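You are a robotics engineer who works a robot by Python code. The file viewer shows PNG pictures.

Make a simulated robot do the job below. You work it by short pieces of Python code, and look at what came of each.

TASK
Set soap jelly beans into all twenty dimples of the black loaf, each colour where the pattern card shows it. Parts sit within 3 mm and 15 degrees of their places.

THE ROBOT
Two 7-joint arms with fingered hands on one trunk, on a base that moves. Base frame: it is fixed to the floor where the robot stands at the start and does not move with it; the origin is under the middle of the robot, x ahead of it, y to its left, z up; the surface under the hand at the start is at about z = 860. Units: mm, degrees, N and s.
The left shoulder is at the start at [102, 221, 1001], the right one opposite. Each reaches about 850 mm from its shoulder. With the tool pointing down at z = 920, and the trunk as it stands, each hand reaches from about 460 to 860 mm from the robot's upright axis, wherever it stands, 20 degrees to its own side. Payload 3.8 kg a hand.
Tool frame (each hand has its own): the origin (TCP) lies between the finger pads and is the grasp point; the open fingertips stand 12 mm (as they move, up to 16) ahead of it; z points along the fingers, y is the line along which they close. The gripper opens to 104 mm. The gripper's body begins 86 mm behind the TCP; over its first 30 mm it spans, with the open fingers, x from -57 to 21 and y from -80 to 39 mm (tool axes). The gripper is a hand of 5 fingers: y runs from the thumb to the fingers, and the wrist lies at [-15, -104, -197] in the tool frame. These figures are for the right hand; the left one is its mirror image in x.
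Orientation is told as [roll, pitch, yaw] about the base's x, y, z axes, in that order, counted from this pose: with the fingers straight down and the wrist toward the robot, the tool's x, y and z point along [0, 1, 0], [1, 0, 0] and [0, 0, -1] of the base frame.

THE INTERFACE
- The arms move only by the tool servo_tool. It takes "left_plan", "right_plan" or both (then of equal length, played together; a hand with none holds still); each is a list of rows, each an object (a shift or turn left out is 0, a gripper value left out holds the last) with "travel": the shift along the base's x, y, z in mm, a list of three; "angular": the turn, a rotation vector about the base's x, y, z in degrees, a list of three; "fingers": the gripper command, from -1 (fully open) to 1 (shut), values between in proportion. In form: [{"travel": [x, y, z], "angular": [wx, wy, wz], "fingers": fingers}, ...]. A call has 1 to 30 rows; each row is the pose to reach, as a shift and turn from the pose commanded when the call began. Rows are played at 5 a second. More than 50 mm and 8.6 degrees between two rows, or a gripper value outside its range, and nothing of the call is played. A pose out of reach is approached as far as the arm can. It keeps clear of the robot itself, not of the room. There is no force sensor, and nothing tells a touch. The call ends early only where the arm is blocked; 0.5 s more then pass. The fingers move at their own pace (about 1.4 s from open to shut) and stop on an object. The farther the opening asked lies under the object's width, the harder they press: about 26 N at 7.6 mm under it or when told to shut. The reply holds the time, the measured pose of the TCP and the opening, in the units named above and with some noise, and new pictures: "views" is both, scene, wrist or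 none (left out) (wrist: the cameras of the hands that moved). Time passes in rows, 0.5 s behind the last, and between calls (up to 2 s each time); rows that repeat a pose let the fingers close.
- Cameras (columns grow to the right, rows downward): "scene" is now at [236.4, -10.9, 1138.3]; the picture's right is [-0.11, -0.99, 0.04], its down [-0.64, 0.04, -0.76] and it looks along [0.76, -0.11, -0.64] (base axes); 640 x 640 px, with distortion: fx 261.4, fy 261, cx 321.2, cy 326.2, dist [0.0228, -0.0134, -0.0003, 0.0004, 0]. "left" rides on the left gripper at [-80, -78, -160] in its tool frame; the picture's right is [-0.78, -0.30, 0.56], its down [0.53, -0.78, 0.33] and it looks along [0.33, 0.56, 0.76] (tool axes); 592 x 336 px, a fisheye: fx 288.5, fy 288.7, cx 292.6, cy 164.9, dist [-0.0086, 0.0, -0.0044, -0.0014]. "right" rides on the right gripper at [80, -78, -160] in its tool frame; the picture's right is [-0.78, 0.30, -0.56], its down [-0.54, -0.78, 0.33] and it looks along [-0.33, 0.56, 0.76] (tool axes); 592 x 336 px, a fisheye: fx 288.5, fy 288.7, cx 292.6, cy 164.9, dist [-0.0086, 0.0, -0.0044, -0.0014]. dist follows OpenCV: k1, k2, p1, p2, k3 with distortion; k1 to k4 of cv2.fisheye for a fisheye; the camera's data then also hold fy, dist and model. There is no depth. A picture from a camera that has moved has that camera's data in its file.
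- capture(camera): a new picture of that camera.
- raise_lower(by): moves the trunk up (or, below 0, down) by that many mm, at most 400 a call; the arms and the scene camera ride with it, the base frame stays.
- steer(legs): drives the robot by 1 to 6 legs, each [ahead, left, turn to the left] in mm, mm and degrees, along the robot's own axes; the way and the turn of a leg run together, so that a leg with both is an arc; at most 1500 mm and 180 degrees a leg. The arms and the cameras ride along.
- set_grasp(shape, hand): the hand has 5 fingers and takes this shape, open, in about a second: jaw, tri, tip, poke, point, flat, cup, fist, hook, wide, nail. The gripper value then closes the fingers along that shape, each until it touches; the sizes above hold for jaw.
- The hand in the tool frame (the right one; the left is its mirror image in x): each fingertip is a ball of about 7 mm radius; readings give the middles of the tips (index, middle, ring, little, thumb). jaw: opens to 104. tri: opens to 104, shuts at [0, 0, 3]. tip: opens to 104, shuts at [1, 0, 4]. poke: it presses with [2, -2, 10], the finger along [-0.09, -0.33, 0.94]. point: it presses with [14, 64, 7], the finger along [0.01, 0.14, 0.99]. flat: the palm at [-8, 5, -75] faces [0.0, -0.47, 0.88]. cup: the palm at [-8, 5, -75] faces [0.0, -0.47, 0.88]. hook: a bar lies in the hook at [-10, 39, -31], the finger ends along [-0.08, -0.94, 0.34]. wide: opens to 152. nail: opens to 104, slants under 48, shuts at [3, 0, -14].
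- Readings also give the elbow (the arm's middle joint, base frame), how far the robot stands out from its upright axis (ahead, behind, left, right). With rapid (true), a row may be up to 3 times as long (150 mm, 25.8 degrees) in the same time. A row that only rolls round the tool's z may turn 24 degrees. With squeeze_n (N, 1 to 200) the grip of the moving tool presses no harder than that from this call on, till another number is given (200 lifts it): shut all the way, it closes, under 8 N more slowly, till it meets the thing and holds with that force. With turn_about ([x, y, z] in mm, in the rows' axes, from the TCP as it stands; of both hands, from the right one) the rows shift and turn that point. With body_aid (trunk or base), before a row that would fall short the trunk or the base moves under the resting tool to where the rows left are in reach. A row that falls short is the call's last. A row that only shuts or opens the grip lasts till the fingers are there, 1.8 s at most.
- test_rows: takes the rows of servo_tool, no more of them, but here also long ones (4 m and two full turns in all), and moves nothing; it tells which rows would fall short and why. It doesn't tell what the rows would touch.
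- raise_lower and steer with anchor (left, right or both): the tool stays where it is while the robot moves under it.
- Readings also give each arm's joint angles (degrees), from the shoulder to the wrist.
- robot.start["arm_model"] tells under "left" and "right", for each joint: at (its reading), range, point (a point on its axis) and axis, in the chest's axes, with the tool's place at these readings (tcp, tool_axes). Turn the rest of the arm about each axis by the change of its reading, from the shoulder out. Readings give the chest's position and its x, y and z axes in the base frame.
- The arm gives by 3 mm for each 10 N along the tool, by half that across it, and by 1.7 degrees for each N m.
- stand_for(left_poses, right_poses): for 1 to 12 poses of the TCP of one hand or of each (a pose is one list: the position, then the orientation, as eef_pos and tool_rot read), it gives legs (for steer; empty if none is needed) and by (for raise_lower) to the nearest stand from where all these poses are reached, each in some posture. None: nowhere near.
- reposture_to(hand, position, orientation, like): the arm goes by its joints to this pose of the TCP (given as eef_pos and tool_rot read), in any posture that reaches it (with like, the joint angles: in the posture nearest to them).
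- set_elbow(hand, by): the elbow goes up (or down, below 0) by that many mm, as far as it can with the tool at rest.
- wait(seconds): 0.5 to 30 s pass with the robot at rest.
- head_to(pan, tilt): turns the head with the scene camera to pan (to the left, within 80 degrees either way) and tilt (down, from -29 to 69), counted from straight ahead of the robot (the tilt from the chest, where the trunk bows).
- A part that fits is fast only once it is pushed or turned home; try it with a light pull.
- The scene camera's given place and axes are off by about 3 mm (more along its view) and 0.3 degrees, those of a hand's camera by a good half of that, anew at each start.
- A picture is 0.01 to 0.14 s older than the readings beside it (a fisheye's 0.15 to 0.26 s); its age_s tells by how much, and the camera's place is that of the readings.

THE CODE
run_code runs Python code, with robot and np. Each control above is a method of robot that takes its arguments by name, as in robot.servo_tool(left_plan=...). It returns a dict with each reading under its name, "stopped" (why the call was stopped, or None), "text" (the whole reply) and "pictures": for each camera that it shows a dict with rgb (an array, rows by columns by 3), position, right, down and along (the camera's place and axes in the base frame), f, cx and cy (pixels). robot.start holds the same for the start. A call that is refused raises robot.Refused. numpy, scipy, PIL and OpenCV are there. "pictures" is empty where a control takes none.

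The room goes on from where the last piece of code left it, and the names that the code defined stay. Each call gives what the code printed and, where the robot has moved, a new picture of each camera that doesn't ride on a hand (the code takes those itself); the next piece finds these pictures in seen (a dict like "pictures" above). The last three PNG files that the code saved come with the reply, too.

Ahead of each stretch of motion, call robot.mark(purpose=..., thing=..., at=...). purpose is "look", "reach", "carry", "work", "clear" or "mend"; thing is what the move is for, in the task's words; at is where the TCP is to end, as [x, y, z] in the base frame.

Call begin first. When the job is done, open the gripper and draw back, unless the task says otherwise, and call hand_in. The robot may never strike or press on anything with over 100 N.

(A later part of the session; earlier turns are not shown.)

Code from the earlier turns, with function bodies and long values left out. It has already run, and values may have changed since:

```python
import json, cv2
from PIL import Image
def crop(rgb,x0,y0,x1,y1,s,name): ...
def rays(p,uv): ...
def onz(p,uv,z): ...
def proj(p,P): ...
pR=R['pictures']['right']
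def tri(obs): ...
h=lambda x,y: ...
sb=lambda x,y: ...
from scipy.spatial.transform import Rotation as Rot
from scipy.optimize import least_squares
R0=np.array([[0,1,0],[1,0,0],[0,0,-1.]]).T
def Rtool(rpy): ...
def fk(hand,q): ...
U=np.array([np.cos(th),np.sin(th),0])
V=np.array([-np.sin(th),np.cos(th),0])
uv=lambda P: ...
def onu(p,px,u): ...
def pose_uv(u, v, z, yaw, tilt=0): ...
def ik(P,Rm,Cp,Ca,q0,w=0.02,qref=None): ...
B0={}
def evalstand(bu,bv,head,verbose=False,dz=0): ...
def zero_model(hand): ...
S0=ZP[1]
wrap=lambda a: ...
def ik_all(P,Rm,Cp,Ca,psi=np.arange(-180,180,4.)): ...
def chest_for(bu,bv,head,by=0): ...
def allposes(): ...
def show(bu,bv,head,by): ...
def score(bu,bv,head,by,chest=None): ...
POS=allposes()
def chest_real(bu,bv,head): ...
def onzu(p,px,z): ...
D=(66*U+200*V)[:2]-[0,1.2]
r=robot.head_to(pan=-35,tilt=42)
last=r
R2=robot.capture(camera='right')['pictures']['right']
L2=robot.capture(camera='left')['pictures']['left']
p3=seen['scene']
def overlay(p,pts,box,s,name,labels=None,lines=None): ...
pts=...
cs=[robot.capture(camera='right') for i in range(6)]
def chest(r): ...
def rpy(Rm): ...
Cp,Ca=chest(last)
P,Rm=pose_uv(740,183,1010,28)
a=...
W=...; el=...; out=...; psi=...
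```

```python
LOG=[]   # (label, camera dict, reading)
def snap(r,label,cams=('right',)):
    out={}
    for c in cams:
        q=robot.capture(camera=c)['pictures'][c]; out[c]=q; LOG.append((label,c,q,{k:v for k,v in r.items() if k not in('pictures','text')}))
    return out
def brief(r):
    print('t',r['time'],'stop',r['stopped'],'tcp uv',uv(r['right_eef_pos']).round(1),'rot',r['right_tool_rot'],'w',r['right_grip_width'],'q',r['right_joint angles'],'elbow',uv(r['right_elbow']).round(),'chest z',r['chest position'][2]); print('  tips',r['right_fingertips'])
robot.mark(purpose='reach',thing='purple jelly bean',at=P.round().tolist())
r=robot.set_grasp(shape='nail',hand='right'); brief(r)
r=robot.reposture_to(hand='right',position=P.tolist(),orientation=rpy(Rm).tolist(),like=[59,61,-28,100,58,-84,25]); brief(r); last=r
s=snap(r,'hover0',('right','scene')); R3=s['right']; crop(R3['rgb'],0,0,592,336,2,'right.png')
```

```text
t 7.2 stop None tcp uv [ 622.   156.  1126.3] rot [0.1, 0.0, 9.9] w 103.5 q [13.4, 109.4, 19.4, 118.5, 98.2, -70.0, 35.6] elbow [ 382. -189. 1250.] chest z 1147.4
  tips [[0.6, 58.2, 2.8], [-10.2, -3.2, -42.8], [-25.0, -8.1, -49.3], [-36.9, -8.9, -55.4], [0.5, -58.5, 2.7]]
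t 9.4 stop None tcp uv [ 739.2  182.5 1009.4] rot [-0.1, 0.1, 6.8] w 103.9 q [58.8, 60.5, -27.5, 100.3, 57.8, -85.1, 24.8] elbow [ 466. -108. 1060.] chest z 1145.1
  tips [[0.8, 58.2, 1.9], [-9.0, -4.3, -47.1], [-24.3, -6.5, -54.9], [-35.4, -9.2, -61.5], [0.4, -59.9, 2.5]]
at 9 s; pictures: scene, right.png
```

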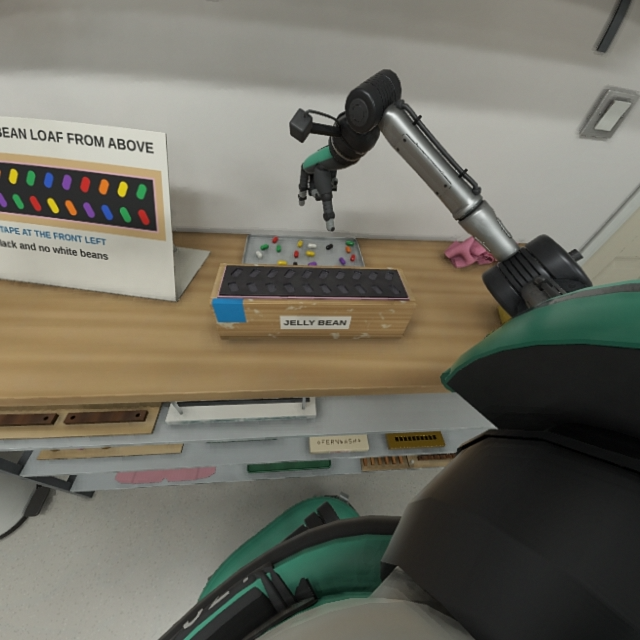

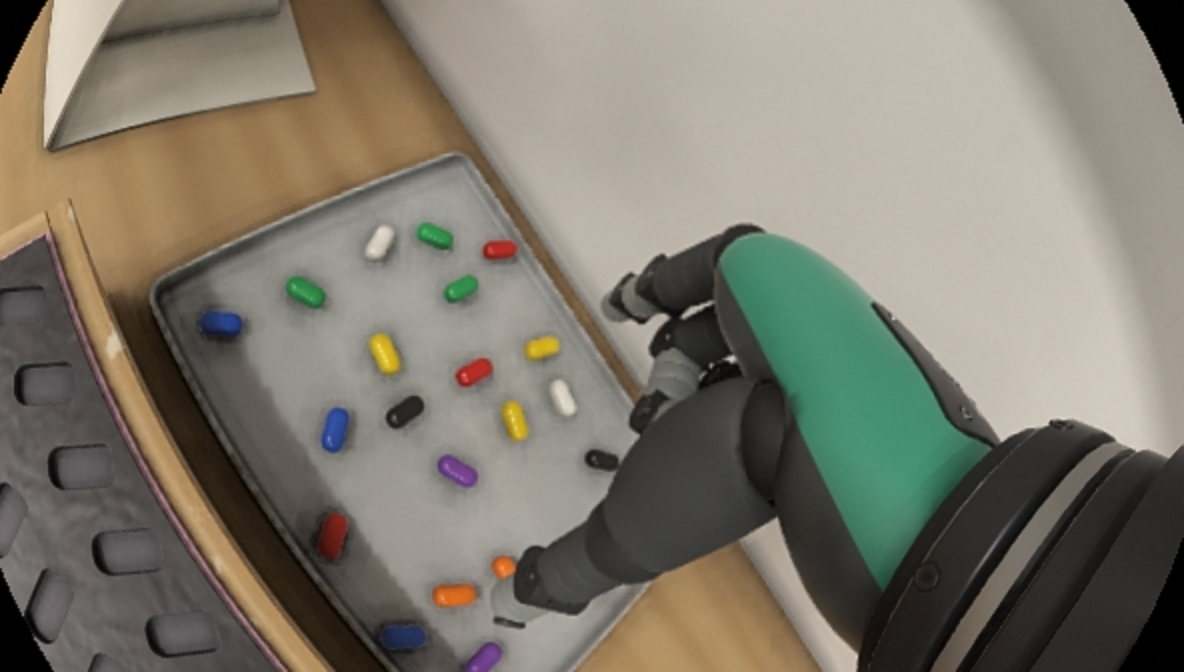

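```python
HUE=dict(r=0,o=24,y=48,g=140,b=222,p=280)
def bean_contour(p,P,col,rad=17,s=4,thr=0.5):
    c=proj(p,P)[0]; d=np.linalg.norm(P-p['position']); w=int(rad*p['f']/d*1.25)+3
    H,Wd=p['rgb'].shape[:2]; x0,y0=int(c[0])-w,int(c[1])-w
    if not(0<=c[0]<Wd and 0<=c[1]<H): return None
    pad=cv2.copyMakeBorder(np.ascontiguousarray(p['rgb']),100,100,100,100,cv2.BORDER_CONSTANT,value=0)
    im=cv2.resize(pad[y0+100:y0+101+2*w,x0+100:x0+101+2*w].astype(np.float32),None,fx=s,fy=s,interpolation=cv2.INTER_CUBIC).clip(0,255)
    hsv=cv2.cvtColor(im/255,cv2.COLOR_RGB2HSV); ch=im.max(2)-im.min(2)
    dh=np.abs(wrap(hsv[...,0]-HUE[col])); tol=dict(r=16,o=14,y=14,g=45,b=25,p=32)[col]
    sc=ch/np.sqrt(im.max(2)+20)*(dh<tol)
    yy,xx=np.mgrid[:im.shape[0],:im.shape[1]]; cc=(c-[x0,y0]+.5)*s-.5
    near=np.hypot(xx-cc[0],yy-cc[1])<max(5*p['f']/d,2)*s
    top=np.percentile(sc[near],85)
    if top<2.2: return None
    m=(sc>thr*top).astype(np.uint8); n,lab=cv2.connectedComponents(m)
    k=np.bincount(lab[near&(m>0)]).argmax(); cs,_=cv2.findContours((lab==k).astype(np.uint8),cv2.RETR_EXTERNAL,cv2.CHAIN_APPROX_NONE)
    ct=max(cs,key=len)[:,0].astype(float); ct=ct[np.linspace(0,len(ct)-1,48).astype(int)]
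    return (ct+.5)/s-.5+[x0,y0]
def capdist(o,rs,C,a,hl):
    # distance of rays to the segment C +- hl*a
    w=C-o; ar=rs@a; wp=w-rs*(rs@w)[:,None]; ap=a-rs*ar[:,None]
    t=np.clip(-(wp*ap).sum(1)/np.maximum((ap*ap).sum(1),1e-9),-hl,hl)
    return np.linalg.norm(wp+ap*t[:,None],axis=1)
def axis(yaw): # long axis for a pinch yaw counted from the bench normal
    a=np.radians(yaw-21+90); return np.array([np.cos(a),np.sin(a),0])
views=[pR,R2,R3]
BE={}
for k,(u,v,y) in B0.items():
    P=u*U+v*V+[0,0,867]; obs=[]
    for p in views:
        ct=bean_contour(p,P,k[0])
        if ct is not None: obs.append((p['position'],rays(p,ct)))
    f=lambda x:np.concatenate([capdist(o,rs,x[:3],axis(x[3]),x[4])-x[5] for o,rs in obs])
    s=least_squares(f,[*P,y,6,5.5],loss='cauchy',f_scale=0.5); BE[k]=s.x
    print(k,len(obs),uv(s.x[:3]).round(1),s.x[3:].round(1),np.median(np.abs(s.fun)).round(2))
def rectify(p,z,u0=525,u1=640,v0=-5,v1=375,s=3):
    vv,uu=np.meshgrid(np.arange(v1,v0,-1/s),np.arange(u1,u0,-1/s))
    P=uu[...,None]*U+vv[...,None]*V+[0,0,z]; m=proj(p,P.reshape(-1,3)).reshape(*uu.shape,2).astype(np.float32)
    return cv2.remap(np.ascontiguousarray(p['rgb']),m[...,0],m[...,1],cv2.INTER_CUBIC)
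g=lambda im:np.clip(im.astype(float)*2,0,255).astype(np.uint8)
Image.fromarray(np.vstack([g(rectify(p,960)) for p in (pR,R2,R3)])).save('a.png')
```

```text
r1 2 [855.5 278.  880.9] [70.2  6.6  5.4] 0.16
y1 3 [846.7 211.1 872.5] [75.7  5.8  5.7] 0.27
g1 2 [859.9  70.2 870.2] [-9.6  5.3  5.6] 0.25
o1 2 [826.7  78.9 871.5] [96.6  5.6  5.9] 0.19
r2 2 [788.   71.1 872.3] [72.   5.7  5.5] 0.2
p1 2 [773.  101.4 871. ] [111.    6.1   5.1] 0.25
y2 3 [802.  184.4 871.6] [-19.6   5.9   5.7] 0.29
r3 3 [796.8 221.3 872.1] [85.7  5.8  5.7] 0.3
g2 3 [821.1 269.  871.6] [90.3  5.7  5.1] 0.28
g3 2 [828.1 308.  867.6] [40.7  6.3  5.4] 0.25
y3 3 [755.5 256.9 871.7] [-6.4  5.6  5.9] 0.28
p2 3 [753.1 180.7 871.8] [25.9  5.8  5.4] 0.19
o2 3 [740.8 116.6 872.1] [-8.7  5.5  5.9] 0.29
o3 3 [708.1 128.4 873.1] [55.5  6.3  5.5] 0.26
p3 3 [697.1  89.  872.3] [92.9  6.6  5.1] 0.31
g4 3 [733.3 309.2 871.7] [34.2  5.6  5.5] 0.25
b1 3 [708.  236.7 870.8] [131.1   6.1   5. ] 0.36
r4 2 [676.  191.9 866.5] [130.6   6.3   5.9] 0.4
b2 2 [671.9 128.5 873.9] [52.2  5.8  5.1] 0.22
b3 3 [683.3 314.7 872. ] [55.7  5.8  4.9] 0.32
at 9 s; pictures: a.png
```

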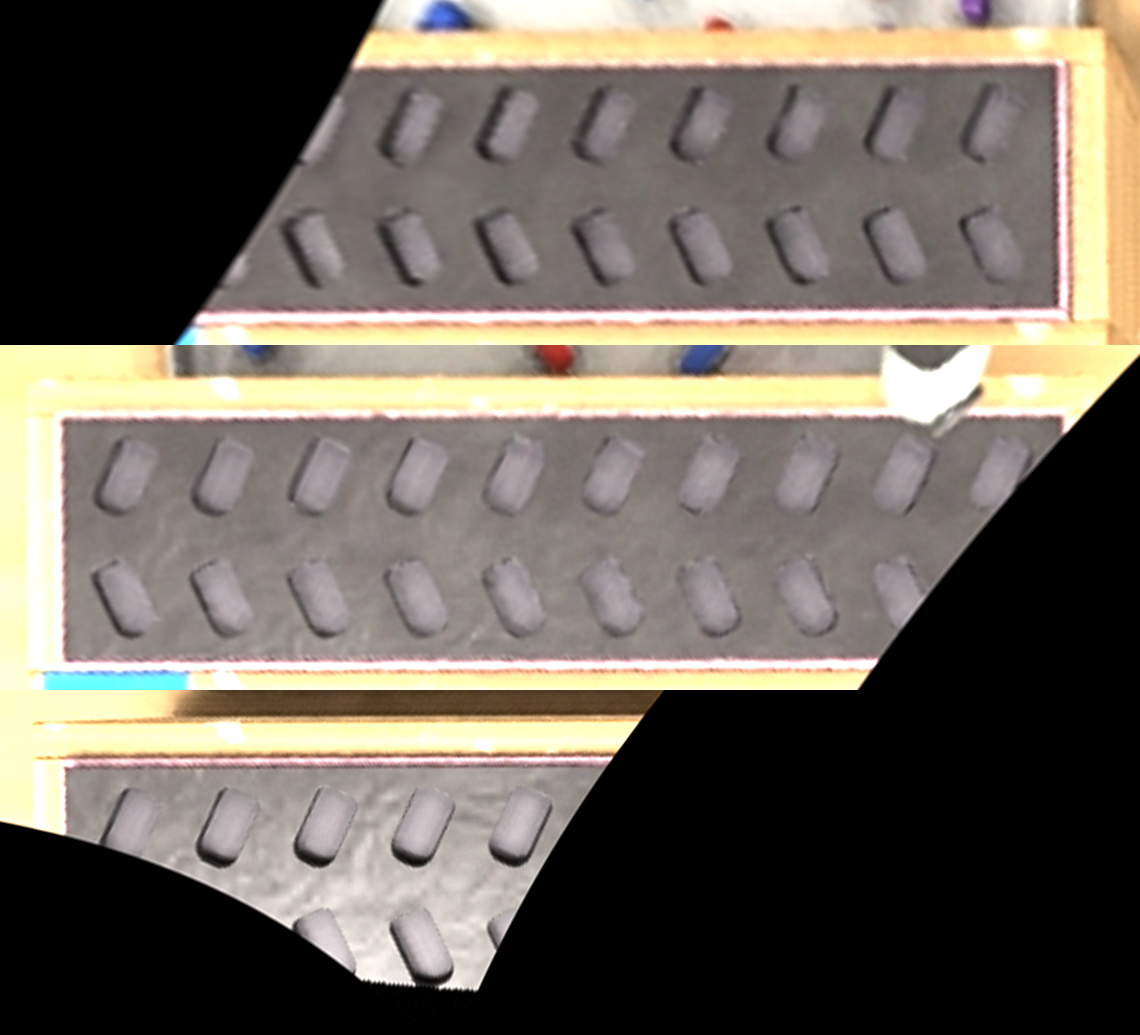

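```python
from scipy.interpolate import CubicHermiteSpline, PchipInterpolator
fg=lambda w:float(np.clip(1-2*w/104,-1,1))
def s2pose(s):
    # state: u,v,z of the TCP, yaw, tilt about tool y, tilt about tool x, opening
    P,Rm=pose_uv(s[0],s[1],s[2],s[3],s[4]); return P,Rm@Rot.from_euler('x',s[5],degrees=True).as_matrix()
CUR=np.array([740,183,1010,28,0,0,104.])
def plan(wps,v=170,w=32,times=None,start=None):
    X=np.array([CUR if start is None else start]+[list(x) for x in wps],float)
    dt=[]
    for i,(a,b) in enumerate(zip(X[:-1],X[1:])):
        t=max(np.linalg.norm(b[:3]-a[:3])/v,np.linalg.norm(b[3:6]-a[3:6])/w,0.2)
        if i==0: t+=0.12
        if i==len(X)-2: t+=0.15
        if times is not None and times[i]: t=max(t,times[i])
        dt.append(t)
    T=np.r_[0,np.cumsum(dt)]
    d=PchipInterpolator(T,X).derivative()(T); d[0]=0; d[-1]=0
    sp=CubicHermiteSpline(T,X,d); n=int(np.ceil(T[-1]/0.2))
    while True:
        S=sp(np.linspace(0,T[-1],n+1)); ps=[s2pose(s) for s in S]
        st=max(np.linalg.norm(b[0]-a[0]) for a,b in zip(ps[:-1],ps[1:])); an=max(np.degrees(Rot.from_matrix(b[1]@a[1].T).magnitude()) for a,b in zip(ps[:-1],ps[1:]))
        if st<48 and an<8.4: return S[1:]
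        n+=1
def rows_of(S,start=None):
    P0,Rr=s2pose(CUR if start is None else start); rows=[]
    for s in S:
        P_,R_=s2pose(s); rows.append({'travel':(P_-P0).round(3).tolist(),'angular':np.degrees(Rot.from_matrix(R_@Rr.T).as_rotvec()).round(4).tolist(),'fingers':fg(s[6])})
    return rows
def play(S,**kw):
    global CUR,last
    assert len(S)<=30,len(S)
    r=robot.servo_tool(right_plan=rows_of(S),**kw); CUR=np.array(S[-1],float); last=r
    Pc,Rc=s2pose(CUR); brief(r)
    print('  off uv',uv(np.array(r['right_eef_pos'])-Pc).round(1),'deg',np.degrees(Rot.from_matrix(Rtool(r['right_tool_rot'])@Rc.T).as_rotvec()).round(1))
    if r['stopped']: print(r['text'])
    return r
def base(s): return s2pose(s)[0].round().tolist()
tgt=[753.5,181.5,895,26,0,0,22]
S=plan([[752,181.7,930,26,0,0,22],tgt],times=[1.0,0.5]); print(len(S)); print(robot.test_rows(right_plan=rows_of(S))['text'])
r=play(S); R4=snap(r,'hover p2',('right','scene'))['right']
tips=lambda r:np.array(r['right_eef_pos'])+np.array(r['right_fingertips'])@Rtool(r['right_tool_rot']).T
overlay(R4,np.vstack([tips(r)[[0,4]],BE['p2'][:3]]),(0,0,592,336),2,'right.png',['i','t','p2'])
```

```text
8
every row is in reach
right fingertips at the last pose, as now bent (base frame): [[826.0, -94.0, 893.0], [765.0, -110.0, 942.0], [764.0, -125.0, 950.0], [763.0, -137.0, 956.0], [709.0, -106.0, 893.0]]
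t 11.6 stop None tcp uv [753.7 181.8 894.2] rot [0.0, 0.3, 4.8] w 22.5 q [45.6, 60.2, -29.8, 97.7, 51.0, -70.3, 27.8] elbow [ 450. -116. 1028.] chest z 1145.1
  tips [[3.6, 14.5, -14.9], [-8.9, -4.4, -47.5], [-25.3, -6.8, -55.8], [-35.7, -8.0, -62.0], [3.1, -17.7, -16.0]]
  off uv [ 0.2  0.3 -0.8] deg [-0.   0.3 -0.2]
at 12 s; pictures: scene, right.png
```

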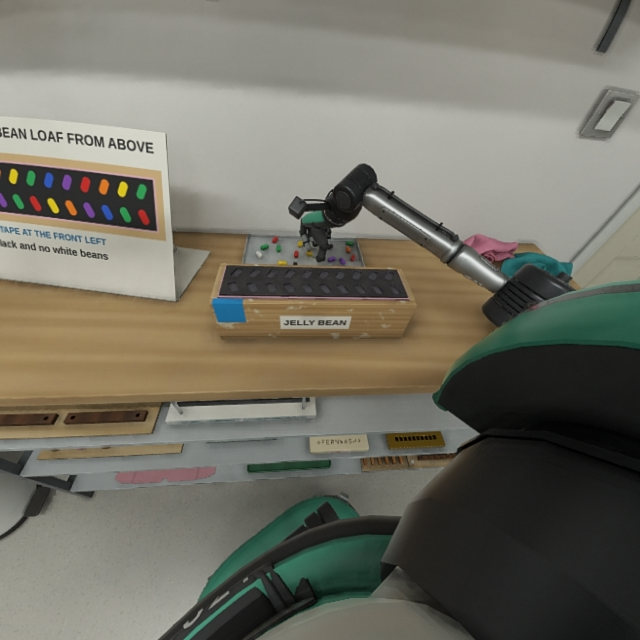

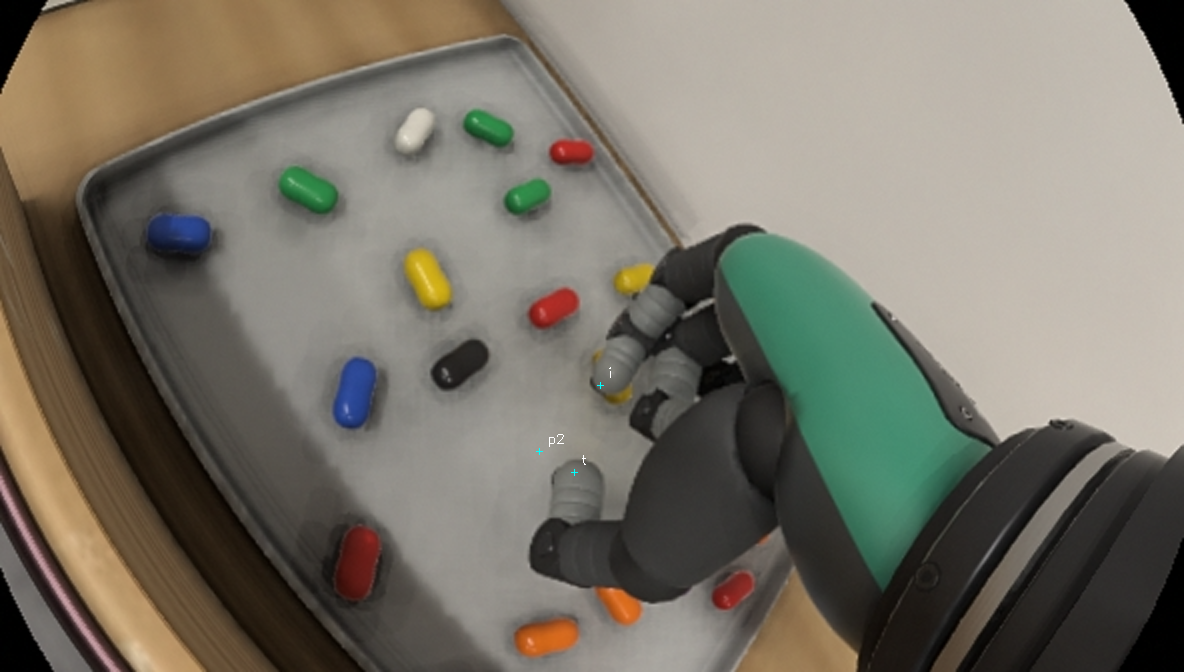

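```python
R4b=robot.capture(camera='right')['pictures']['right']; S4=robot.capture(camera='scene')['pictures']['scene']; L4=robot.capture(camera='left')['pictures']['left']
print(np.abs(R4b['rgb'].astype(int)-R4['rgb']).mean(),R4b['age_s'],R4['age_s'])
allb=np.array([BE[k][:3] for k in BE])
overlay(R4b,allb,(0,0,592,336),2,'right.png',list(BE))
overlay(S4,allb,(235,200,375,290),8,'a.png',list(BE))
crop(R4b['rgb'],230,150,370,320,6,'b.png')
```

```text
2.767788435757186 0.204 0.204
at 12 s; pictures: right.png, a.png, b.png
```

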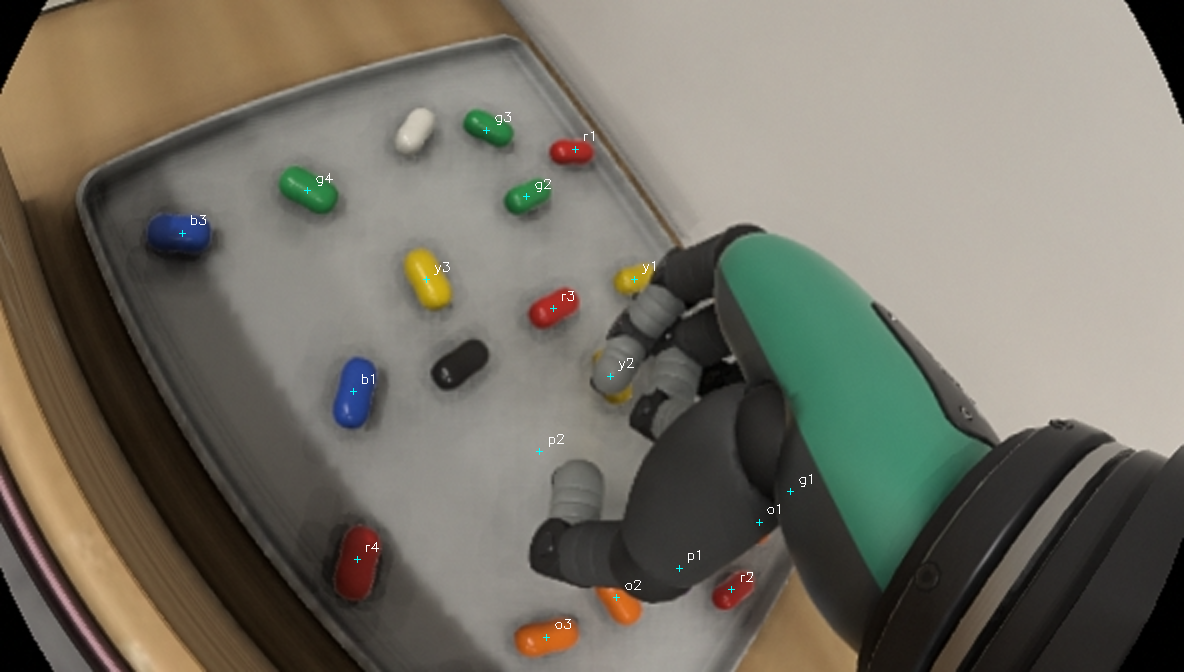

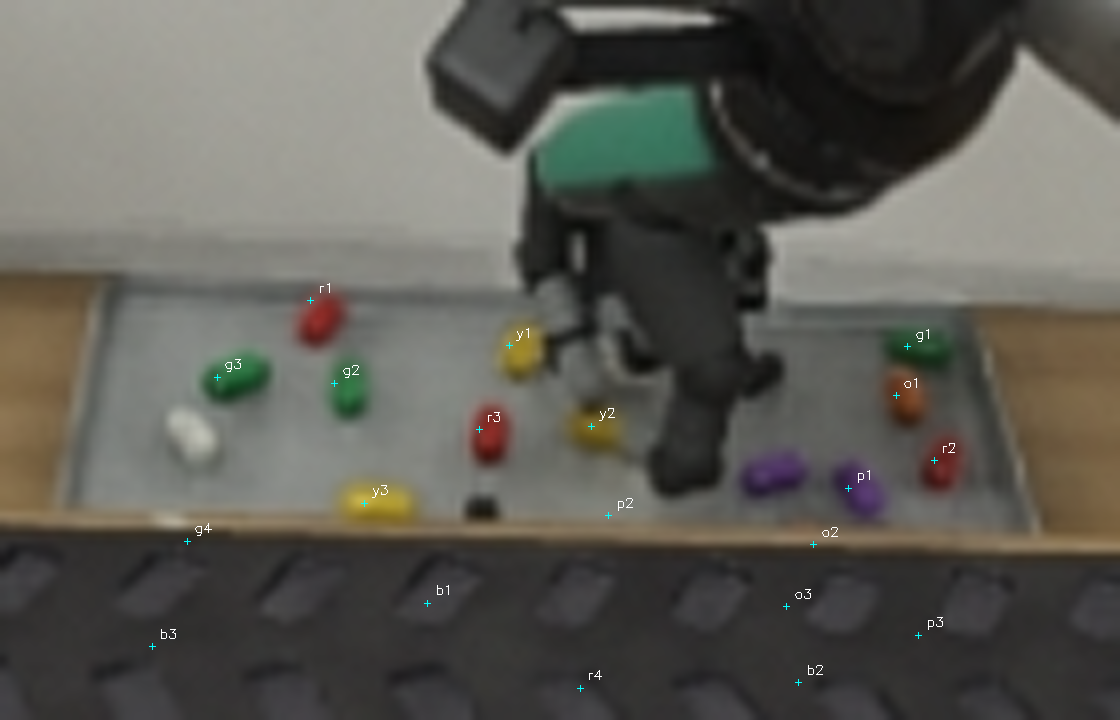

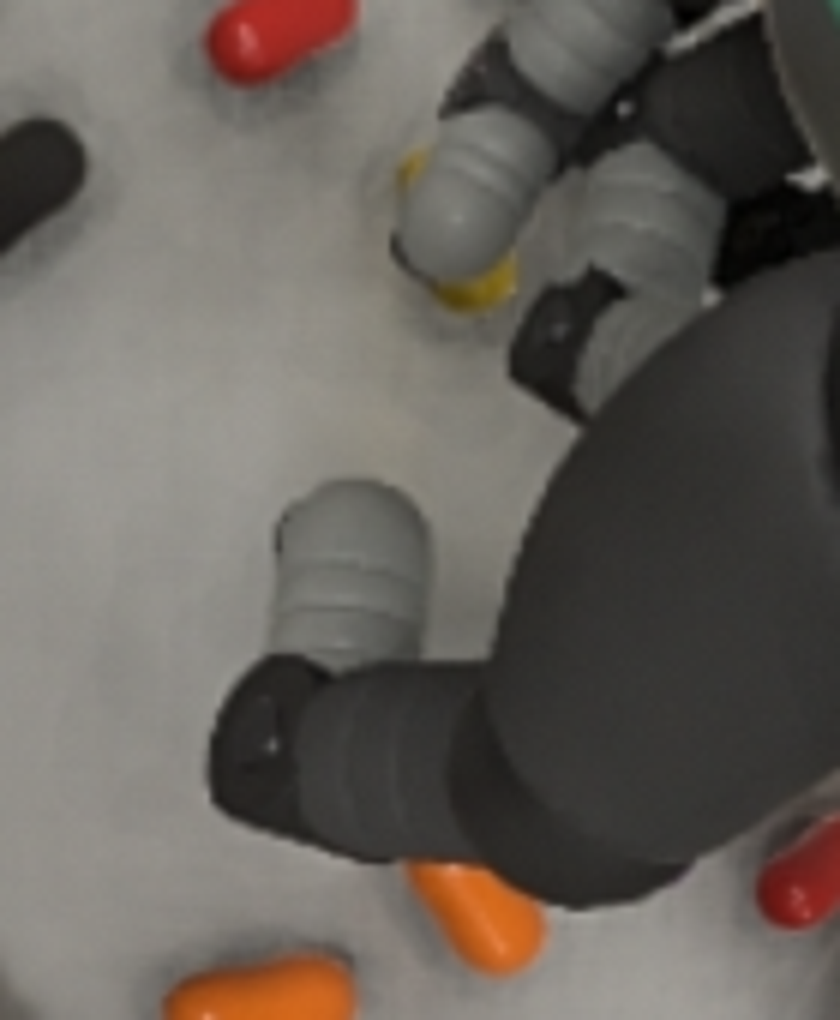

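```python
def corr(p,x):
    # x: shift (camera axes, mm), turn (deg), relative focal change
    A=np.stack([p['right'],p['down'],p['along']],1); q=dict(p)
    A2=A@Rot.from_rotvec(np.radians(x[3:6])).as_matrix()
    q['position']=np.array(p['position'])+A@x[:3]; q['right'],q['down'],q['along']=A2.T
    if len(x)>6: q['f']=p['f']*(1+x[6]); q['fy']=p['fy']*(1+x[6])
    return q
def camrays(p,ct):
    q=dict(p); q['right'],q['down'],q['along']=np.eye(3); return rays(q,ct)
def fit_one(p,ct,x0,z,hl=5.7,r=5.5):
    rs=rays(p,ct); o=p['position']
    s=least_squares(lambda x:np.r_[capdist(o,rs,np.array([x[0],x[1],z]),axis(x[2]),hl)-x[3],(x[3]-r)*2],[x0[0],x0[1],x0[3],r],loss='cauchy',f_scale=0.4)
    return s.x,np.percentile(np.abs(s.fun),90)
OBS=[]  # (view index, bean, camera rays)
VIEWS=[pR,R2,R3,R4]
for i,p in enumerate(VIEWS):
    for k in BE:
        if k=='p2' and i==3: continue
        ct=bean_contour(p,BE[k][:3],k[0])
        if ct is None: continue
        x,e=fit_one(p,ct,BE[k],871.5); d=np.linalg.norm(BE[k][:3]-p['position'])/p['f']
        if e<0.55*d+0.15: OBS.append((i,k,camrays(p,ct)))
        else: print('drop',i,k,round(e,2),end='; ')
def BA(VIEWS,OBS,BE,verbose=True):
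    keys=sorted({k for _,k,_ in OBS}); nv=len(VIEWS); ki={k:i for i,k in enumerate(keys)}
    def unpack(x): return x[:6],x[6],x[7],x[8:8+7*nv].reshape(nv,7),x[8+7*nv:].reshape(-1,3)
    def f(x):
        c,z,hl,vw,b=unpack(x); res=[c[:3]/1.5,c[3:]/0.17,(vw[:,:3]/0.35).ravel(),(vw[:,3:6]/0.06).ravel()]
        cams=[corr(p,c+vw[i,:6]) for i,p in enumerate(VIEWS)]
        for i,k,cr in OBS:
            q=cams[i]; rs=cr@np.stack([q['right'],q['down'],q['along']]); bb=b[ki[k]]; C=np.array([bb[0],bb[1],z])
            e=capdist(q['position'],rs,C,axis(bb[2]),hl)-vw[i,6]; sig=np.linalg.norm(C-q['position'])/288*1.0
            res.append((e-0.8*e.mean())/sig)
        return np.concatenate(res)
    x0=np.r_[np.zeros(6),871,5.7,np.tile([0,0,0,0,0,0,5.5],nv),np.array([[BE[k][0],BE[k][1],BE[k][3]] for k in keys]).ravel()]
    s=least_squares(f,x0,max_nfev=12); c,z,hl,vw,b=unpack(s.x); sd=np.sqrt(np.diag(np.linalg.pinv(s.jac.T@s.jac)))
    if verbose: print('\ncam',c.round(2),'sd',sd[:7].round(2),'z',z.round(2),'hl',hl.round(2),'rms',np.sqrt(np.mean(s.fun**2)).round(3)); print(vw.round(2))
    return c,z,hl,{k:np.array([b[i,0],b[i,1],z,b[i,2]]) for k,i in ki.items()}
CC,ZB,HL,BB=BA(VIEWS,OBS,BE)
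for k in BB: print(k,uv(BB[k][:3]).round(1),BB[k][3].round(1))
print('p2 now',uv(onz(S4,[(235+765/8-.44,200+473/8-.44)],ZB)).round())
```

```text
drop 0 b3 3.53; drop 1 g1 3.5; drop 2 o2 3.8; drop 2 p3 1.63; drop 3 y1 0.88; drop 3 o2 1.53; drop 3 b3 0.76; 
cam [-0.    0.65 -0.31  0.06  0.01  0.02] sd [1.47 1.46 1.48 0.09 0.09 0.1  1.62] z 873.94 hl 5.97 rms 0.175
[[-0.07 -0.02 -0.14  0.02 -0.03  0.04  5.32]
 [ 0.32  0.17  0.22 -0.03  0.07 -0.05  5.38]
 [-0.11 -0.1  -0.22  0.01 -0.04 -0.01  5.54]
 [-0.14 -0.02  0.13 -0.    0.01  0.02  5.7 ]]
b1 [706.9 235.7 873.9] 131.0
b2 [671.6 128.2 873.9] 51.6
b3 [682.4 313.8 873.9] 55.4
g1 [856.7  69.3 873.9] -14.2
g2 [819.5 268.2 873.9] 90.0
g3 [823.8 305.8 873.9] 41.3
g4 [732.3 308.2 873.9] 33.8
o1 [825.3  78.5 873.9] 96.6
o2 [739.7 116.4 873.9] -6.4
o3 [707.5 128.3 873.9] 55.6
p1 [771.5 100.9 873.9] 111.5
p2 [752.  180.4 873.9] 26.1
p3 [696.4  88.6 873.9] 93.9
r1 [860.9 279.4 873.9] 71.3
r2 [787.1  70.8 873.9] 72.7
r3 [795.9 221.  873.9] 85.3
r4 [674.2 191.9 873.9] 126.4
y1 [846.1 210.7 873.9] 75.5
y2 [800.6 184.  873.9] -19.7
y3 [754.4 256.2 873.9] -6.1
p2 now [[775. 129. 874.]]
at 12 s; pictures: none, as the robot has not moved
```

```python
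G=np.array([3.2,-0.5,-15.])
Pold,Rold=s2pose(CUR)
def s2pose(s):
    # state: u,v,z of the pinch middle, yaw, tilt about tool y, tilt about tool x, opening
    P,Rm=pose_uv(s[0],s[1],s[2],s[3],s[4]); Rm=Rm@Rot.from_euler('x',s[5],degrees=True).as_matrix(); return P-Rm@G,Rm
CUR[:3]=uv(Pold+Rold@G); print(CUR)
def bstate(k,z,tilt=0,w=21,tx=0):
    u,v,_=uv(BB[k][:3]); return [u,v,z,BB[k][3],tilt,tx,w]
tgt=bstate('r3',895,w=22); robot.mark(purpose='reach',thing='red jelly bean',at=base(bstate('r3',875)))
S=plan([tgt]); print(len(S)); print(robot.test_rows(right_plan=rows_of(S))['text'])
r=play(S); s=snap(r,'hover r3',('right','scene')); R5=s['right']
overlay(corr(R5,CC),np.vstack([tips(r)[[0,4]]]+[BB[k][:3] for k in BB]),(0,0,592,336),2,'right.png',['i','t']+list(BB))
crop(s['scene']['rgb'],235,150,415,290,6,'a.png')
```

```text
[751.64781531 184.15695537 910.          26.           0.
   0.          22.        ]
11
every row is in reach
right fingertips at the last pose, as now bent (base frame): [[829.0, -65.0, 895.0], [832.0, -87.0, 928.0], [845.0, -97.0, 936.0], [854.0, -103.0, 942.0], [815.0, -95.0, 896.0]]
t 14.2 stop None tcp uv [799.9 221.7 879.6] rot [0.1, -0.2, 64.5] w 22.5 q [69.1, 39.2, -33.1, 48.0, 80.6, -80.7, -60.9] elbow [ 497.    2. 1043.] chest z 1145.0
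  tips [[2.5, 17.8, -14.2], [-8.3, -3.9, -46.2], [-25.1, -7.5, -55.5], [-36.8, -7.9, -60.5], [2.0, -19.3, -15.2]]
  off uv [ 0.7  0.4 -0.4] deg [0.2 0.  0.2]
at 14 s; pictures: scene, right.png, a.png
```

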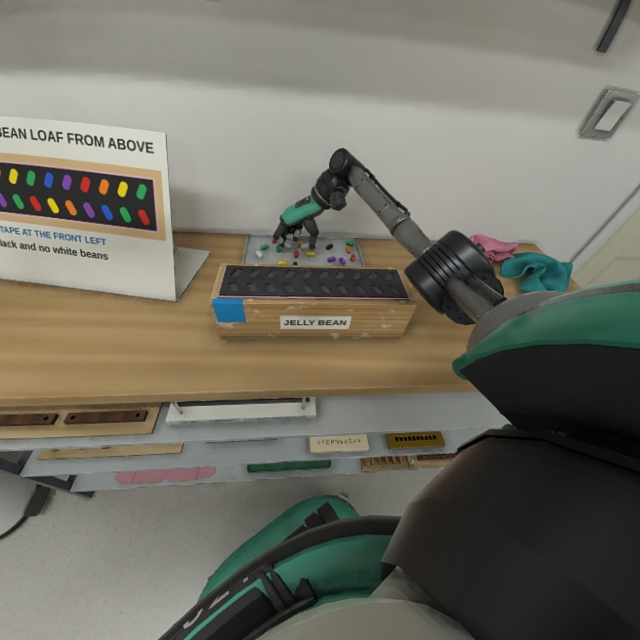

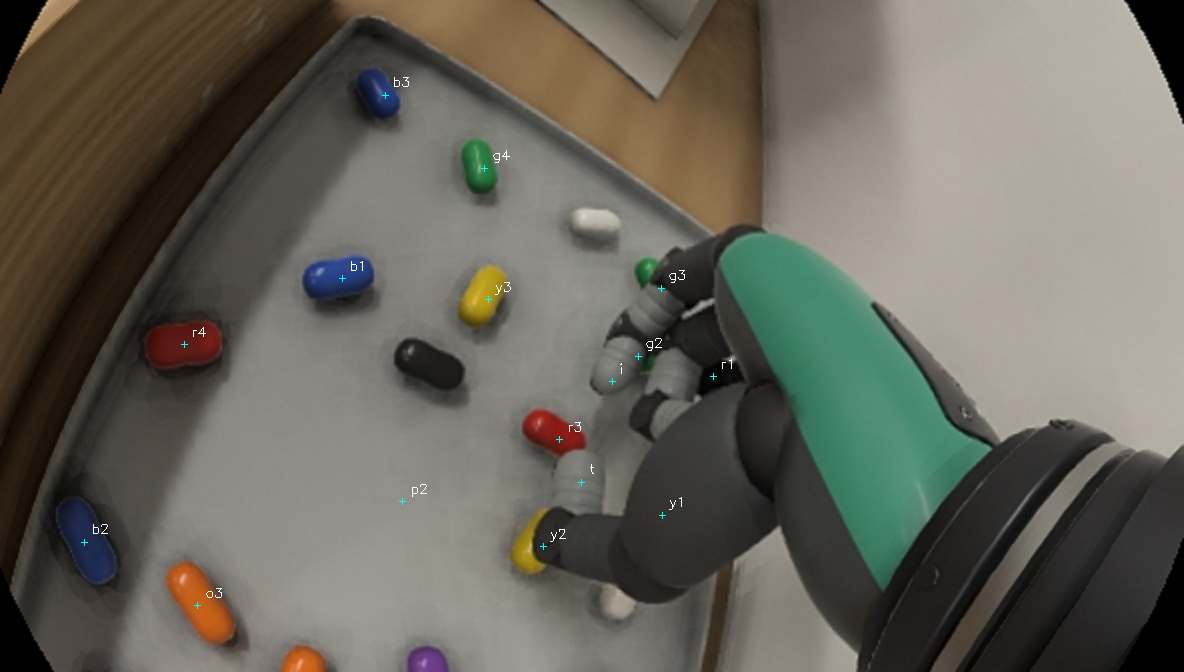

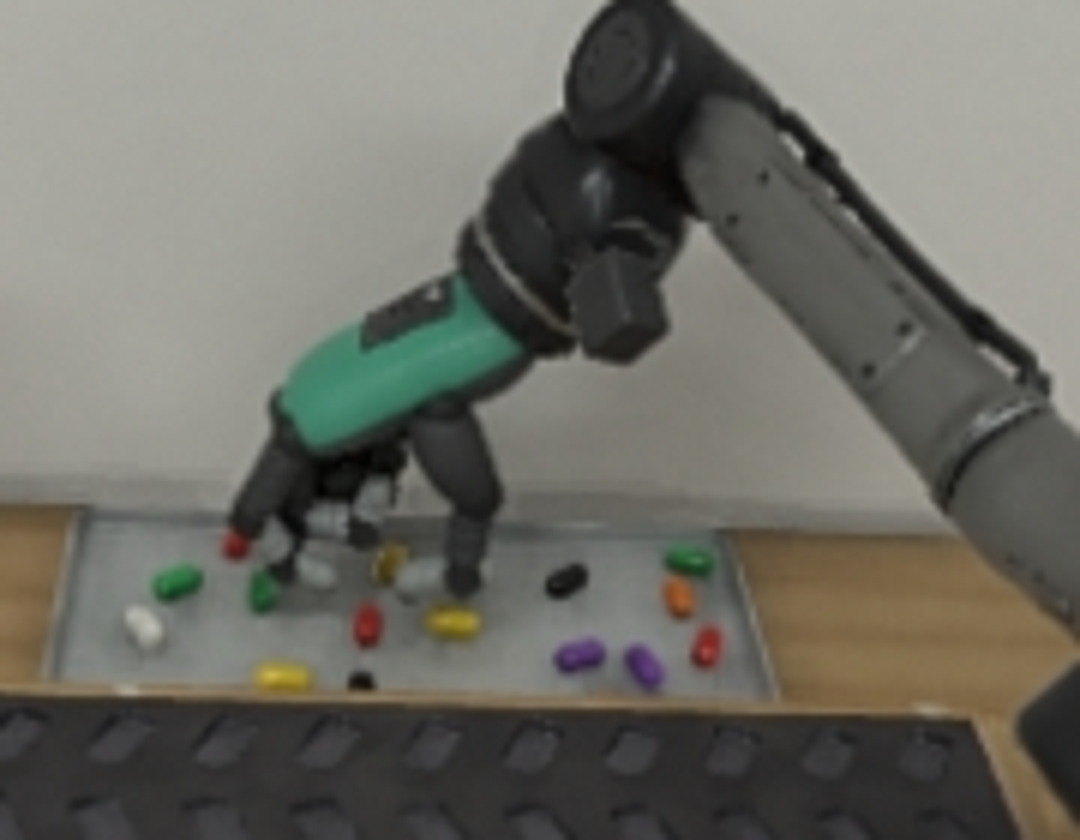

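```python
S5=s['scene']
def addview(p,keys=None,skip=()):
    i=len(VIEWS); VIEWS.append(p); q=corr(p,CC)
    for k in (keys or BB):
        if k in skip: continue
        ct=bean_contour(q,BB[k][:3],k[0])
        if ct is None: continue
        x,e=fit_one(q,ct,BB[k],ZB,HL); d=np.linalg.norm(BB[k][:3]-p['position'])/p['f']
        if e<0.55*d+0.15 and np.linalg.norm(x[:2]-BB[k][:2])<5: OBS.append((i,k,camrays(p,ct)))
        else: print('drop',k,round(e,2),end='; ')
addview(R5,skip=('p2',))
BEx={k:np.r_[BB[k]] for k in BB}
CC,ZB,HL,BB=BA(VIEWS,OBS,BEx)
for k in BB: print(k,uv(BB[k][:3]).round(1),BB[k][3].round(1),end=' | ')
def avg(cam,n=6):
    ps=[robot.capture(camera=cam)['pictures'][cam] for i in range(n)]; q=dict(ps[0]); q['rgb']=np.mean([p['rgb'] for p in ps],0).round().astype(np.uint8); return q
S5=avg('scene'); R5a=avg('right')
crop(S5['rgb'],260,200,335,275,14,'a.png'); crop(R5a['rgb'],250,100,400,320,5,'b.png')
```

```text
drop r3 0.86; drop y2 4.92; 
cam [-0.78  0.74 -0.92 -0.08 -0.04 -0.06] sd [0.95 0.72 1.19 0.08 0.08 0.1  1.58] z 872.77 hl 6.01 rms 0.261
[[ 0.09  0.01 -0.23  0.07 -0.01  0.03  5.31]
 [ 0.24  0.03  0.26  0.03  0.03 -0.11  5.38]
 [-0.33 -0.1   0.08  0.06 -0.1  -0.1   5.53]
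 [-0.51  0.31  0.52  0.03 -0.05 -0.09  5.69]
 [ 0.47 -0.21 -0.68 -0.19  0.12  0.27  5.58]]
b1 [705.3 235.7 872.8] 131.3 | b2 [670.7 127.8 872.8] 51.7 | b3 [680.2 314.2 872.8] 56.5 | g1 [855.5  69.3 872.8] -14.1 | g2 [817.9 268.4 872.8] 90.1 | g3 [822.  306.  872.8] 41.4 | g4 [730.4 308.4 872.8] 34.0 | o1 [824.1  78.5 872.8] 96.6 | o2 [738.4 116.3 872.8] -6.3 | o3 [706.6 128.  872.8] 55.9 | p1 [770.3 100.9 872.8] 111.5 | p2 [750.6 180.4 872.8] 26.2 | p3 [695.1  88.5 872.8] 94.1 | r1 [859.1 279.7 872.8] 71.4 | r2 [786.1  70.6 872.8] 72.8 | r3 [794.5 221.2 872.8] 85.4 | r4 [672.8 191.8 872.8] 126.6 | y1 [844.7 210.8 872.8] 75.6 | y2 [799.2 184.1 872.8] -19.6 | y3 [752.7 256.4 872.8] -5.5 |
at 14 s; pictures: a.png, b.png
```

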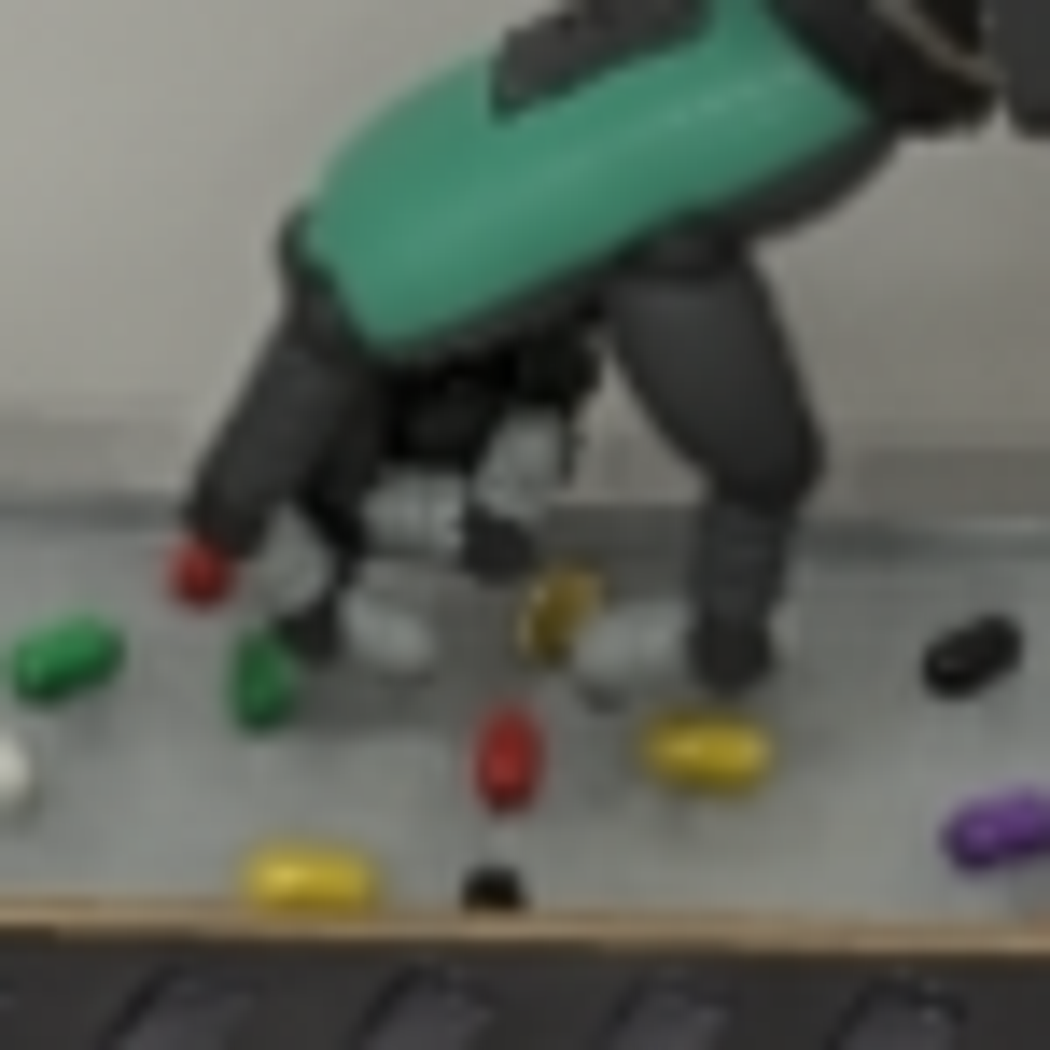

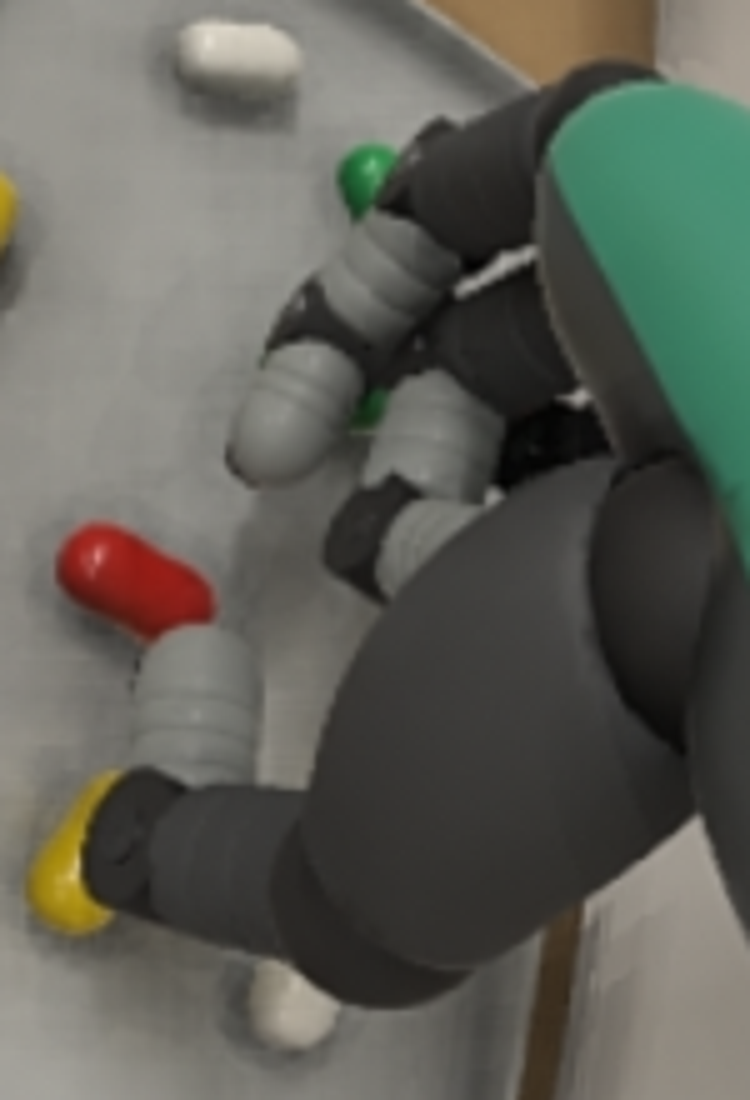

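```python
print(R5['position'],R5a['position'],R5['along'],R5a['along'],R5a['age_s'])
for k in ('b1','y3','g4','o3'):
    a=bean_contour(corr(R5,CC),BB[k][:3],k[0]).mean(0); b=bean_contour(corr(R5a,CC),BB[k][:3],k[0]).mean(0); print(k,(b-a).round(2))
def fit_scene(p,keys,x0=np.zeros(6)):
    ob=[]
    for k in keys:
        ct=bean_contour(corr(p,x0),BB[k][:3],k[0])
        if ct is not None: ob.append((k,ct.mean(0)))
    f=lambda x:np.r_[np.concatenate([(proj(corr(p,x),BB[k][:3])[0]-c)/0.3 for k,c in ob]),x[:3]/3,x[3:]/0.3]
    s=least_squares(f,x0,loss='soft_l1'); print(s.x.round(2),np.abs(s.fun).round(1)); return s.x
CS=fit_scene(S5,['g3','r3','y2','p1','r2','g1','o1'],np.array([0,0,0,0,-0.4,0.]))
Sq=corr(S5,CS); Rq=corr(R5a,CC)
sa=lambda x,y:(260+(x+.5)/14-.5,200+(y+.5)/14-.5); rb=lambda x,y:(250+(x+.5)/5-.5,100+(y+.5)/5-.5)
Pt=np.array(last['right_eef_pos']); Rt=Rtool(last['right_tool_rot'])
for n,a,b in (('thumbIP',(730,648),(150,855)),('thumbtip',(612,652),(200,690)),('indextip',(400,640),(288,432)),('indexDIP',(310,620),(322,325)),('indexPIP',(225,520),(440,185)),('thumbMCP',(765,470),(400,880)),('midDIP',(497,540),(385,540))):
    X,e=tri([(Sq,sa(*a)),(Rq,rb(*b))]); print(n,(Rt.T@(X-Pt)).round(1),e)
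```

```text
[ 718.7 -114.5 1040. ] [ 718.7 -114.5 1040. ] [ 0.5406  0.3598 -0.7604] [ 0.5406  0.3598 -0.7604] 0.199
b1 [-0.01  0.  ]
y3 [-0.02  0.09]
g4 [-0.01 -0.06]
o3 [0.04 0.03]
[-0.88  0.4  -4.86 -0.06 -0.19  0.06] [1.  0.  0.  0.  0.5 0.5 0.3 0.4 0.4 0.  0.1 0.6 0.3 0.5 0.3 0.1 1.6 0.2
 0.6 0.2]
thumbIP [  5.7 -41.3 -20.2] [0.3, 0.3]
thumbtip [  4.9 -19.6 -17. ] [0.0, 0.0]
indextip [  3.9  19.2 -15.3] [0.2, 0.2]
indexDIP [  5.7  35.1 -18.7] [0.1, 0.1]
indexPIP [  6.4  49.8 -38.3] [0.6, 0.6]
thumbMCP [ -2.3 -43.7 -52.5] [1.8, 1.8]
midDIP [ -4.1   2.4 -32.4] [0.3, 0.3]
at 14 s; pictures: none, as the robot has not moved
```

```python
robot.mark(purpose='mend',thing='hand shape for the red jelly bean',at=base(bstate('r3',920)))
r=play(plan([bstate('r3',920,w=22)]))
r=robot.set_grasp(shape='tip',hand='right'); brief(r)
Pold,Rold=s2pose(CUR); G=np.array([1.,0,3.]); CUR[:3]=uv(Pold+Rold@G); CUR[6]=104; print(CUR)
robot.mark(purpose='reach',thing='red jelly bean',at=base(bstate('r3',875)))
t=bstate('r3',897,w=22)
S=plan([t],times=[1.0]); r=play(np.vstack([S,S[-1:]]))
R6=avg('right'); S6=avg('scene'); snap(r,'hover r3 tip',('right','scene'))
crop(S6['rgb'],260,195,335,270,14,'a.png'); overlay(corr(R6,CC),np.vstack([tips(r)[[0,4]],BB['r3'][:3]]),(220,100,400,320),5,'b.png',['i','t','r3'])
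```

```text
t 15.2 stop None tcp uv [797.9 221.3 904.3] rot [0.1, -0.1, 64.3] w 22.5 q [70.5, 40.0, -32.8, 50.2, 80.3, -82.9, -58.4] elbow [ 501.   -6. 1053.] chest z 1145.0
  tips [[2.5, 17.8, -14.2], [-8.3, -3.9, -46.2], [-25.1, -7.5, -55.5], [-36.8, -7.9, -60.5], [2.0, -19.3, -15.2]]
  off uv [ 0.2 -0.1 -0.7] deg [ 0.1  0.  -0.1]
t 16.1 stop None tcp uv [797.8 221.2 903.9] rot [0.1, -0.1, 64.3] w 90.4 q [70.5, 40.0, -32.8, 50.2, 80.3, -82.8, -58.4] elbow [ 501.   -6. 1053.] chest z 1145.0
  tips [[0.3, 55.7, 3.3], [-8.3, -3.9, -46.2], [-25.1, -7.5, -55.5], [-36.8, -7.9, -60.5], [1.0, -57.3, 1.5]]
[796.70470936 221.49793884 902.          85.38701176   0.
   0.         104.        ]
t 18.7 stop None tcp uv [796.  220.5 898.4] rot [0.1, -0.1, 64.3] w 23.7 q [69.4, 40.4, -32.6, 51.3, 80.5, -82.4, -58.2] elbow [ 501.   -7. 1047.] chest z 1145.0
  tips [[1.2, 18.6, 3.7], [-8.3, -3.9, -46.2], [-25.1, -7.5, -55.5], [-36.0, -7.8, -60.9], [0.4, -17.5, 2.7]]
  off uv [ 0.6 -0.6 -1.6] deg [ 0.1  0.  -0.1]
at 19 s; pictures: scene, a.png, b.png
```

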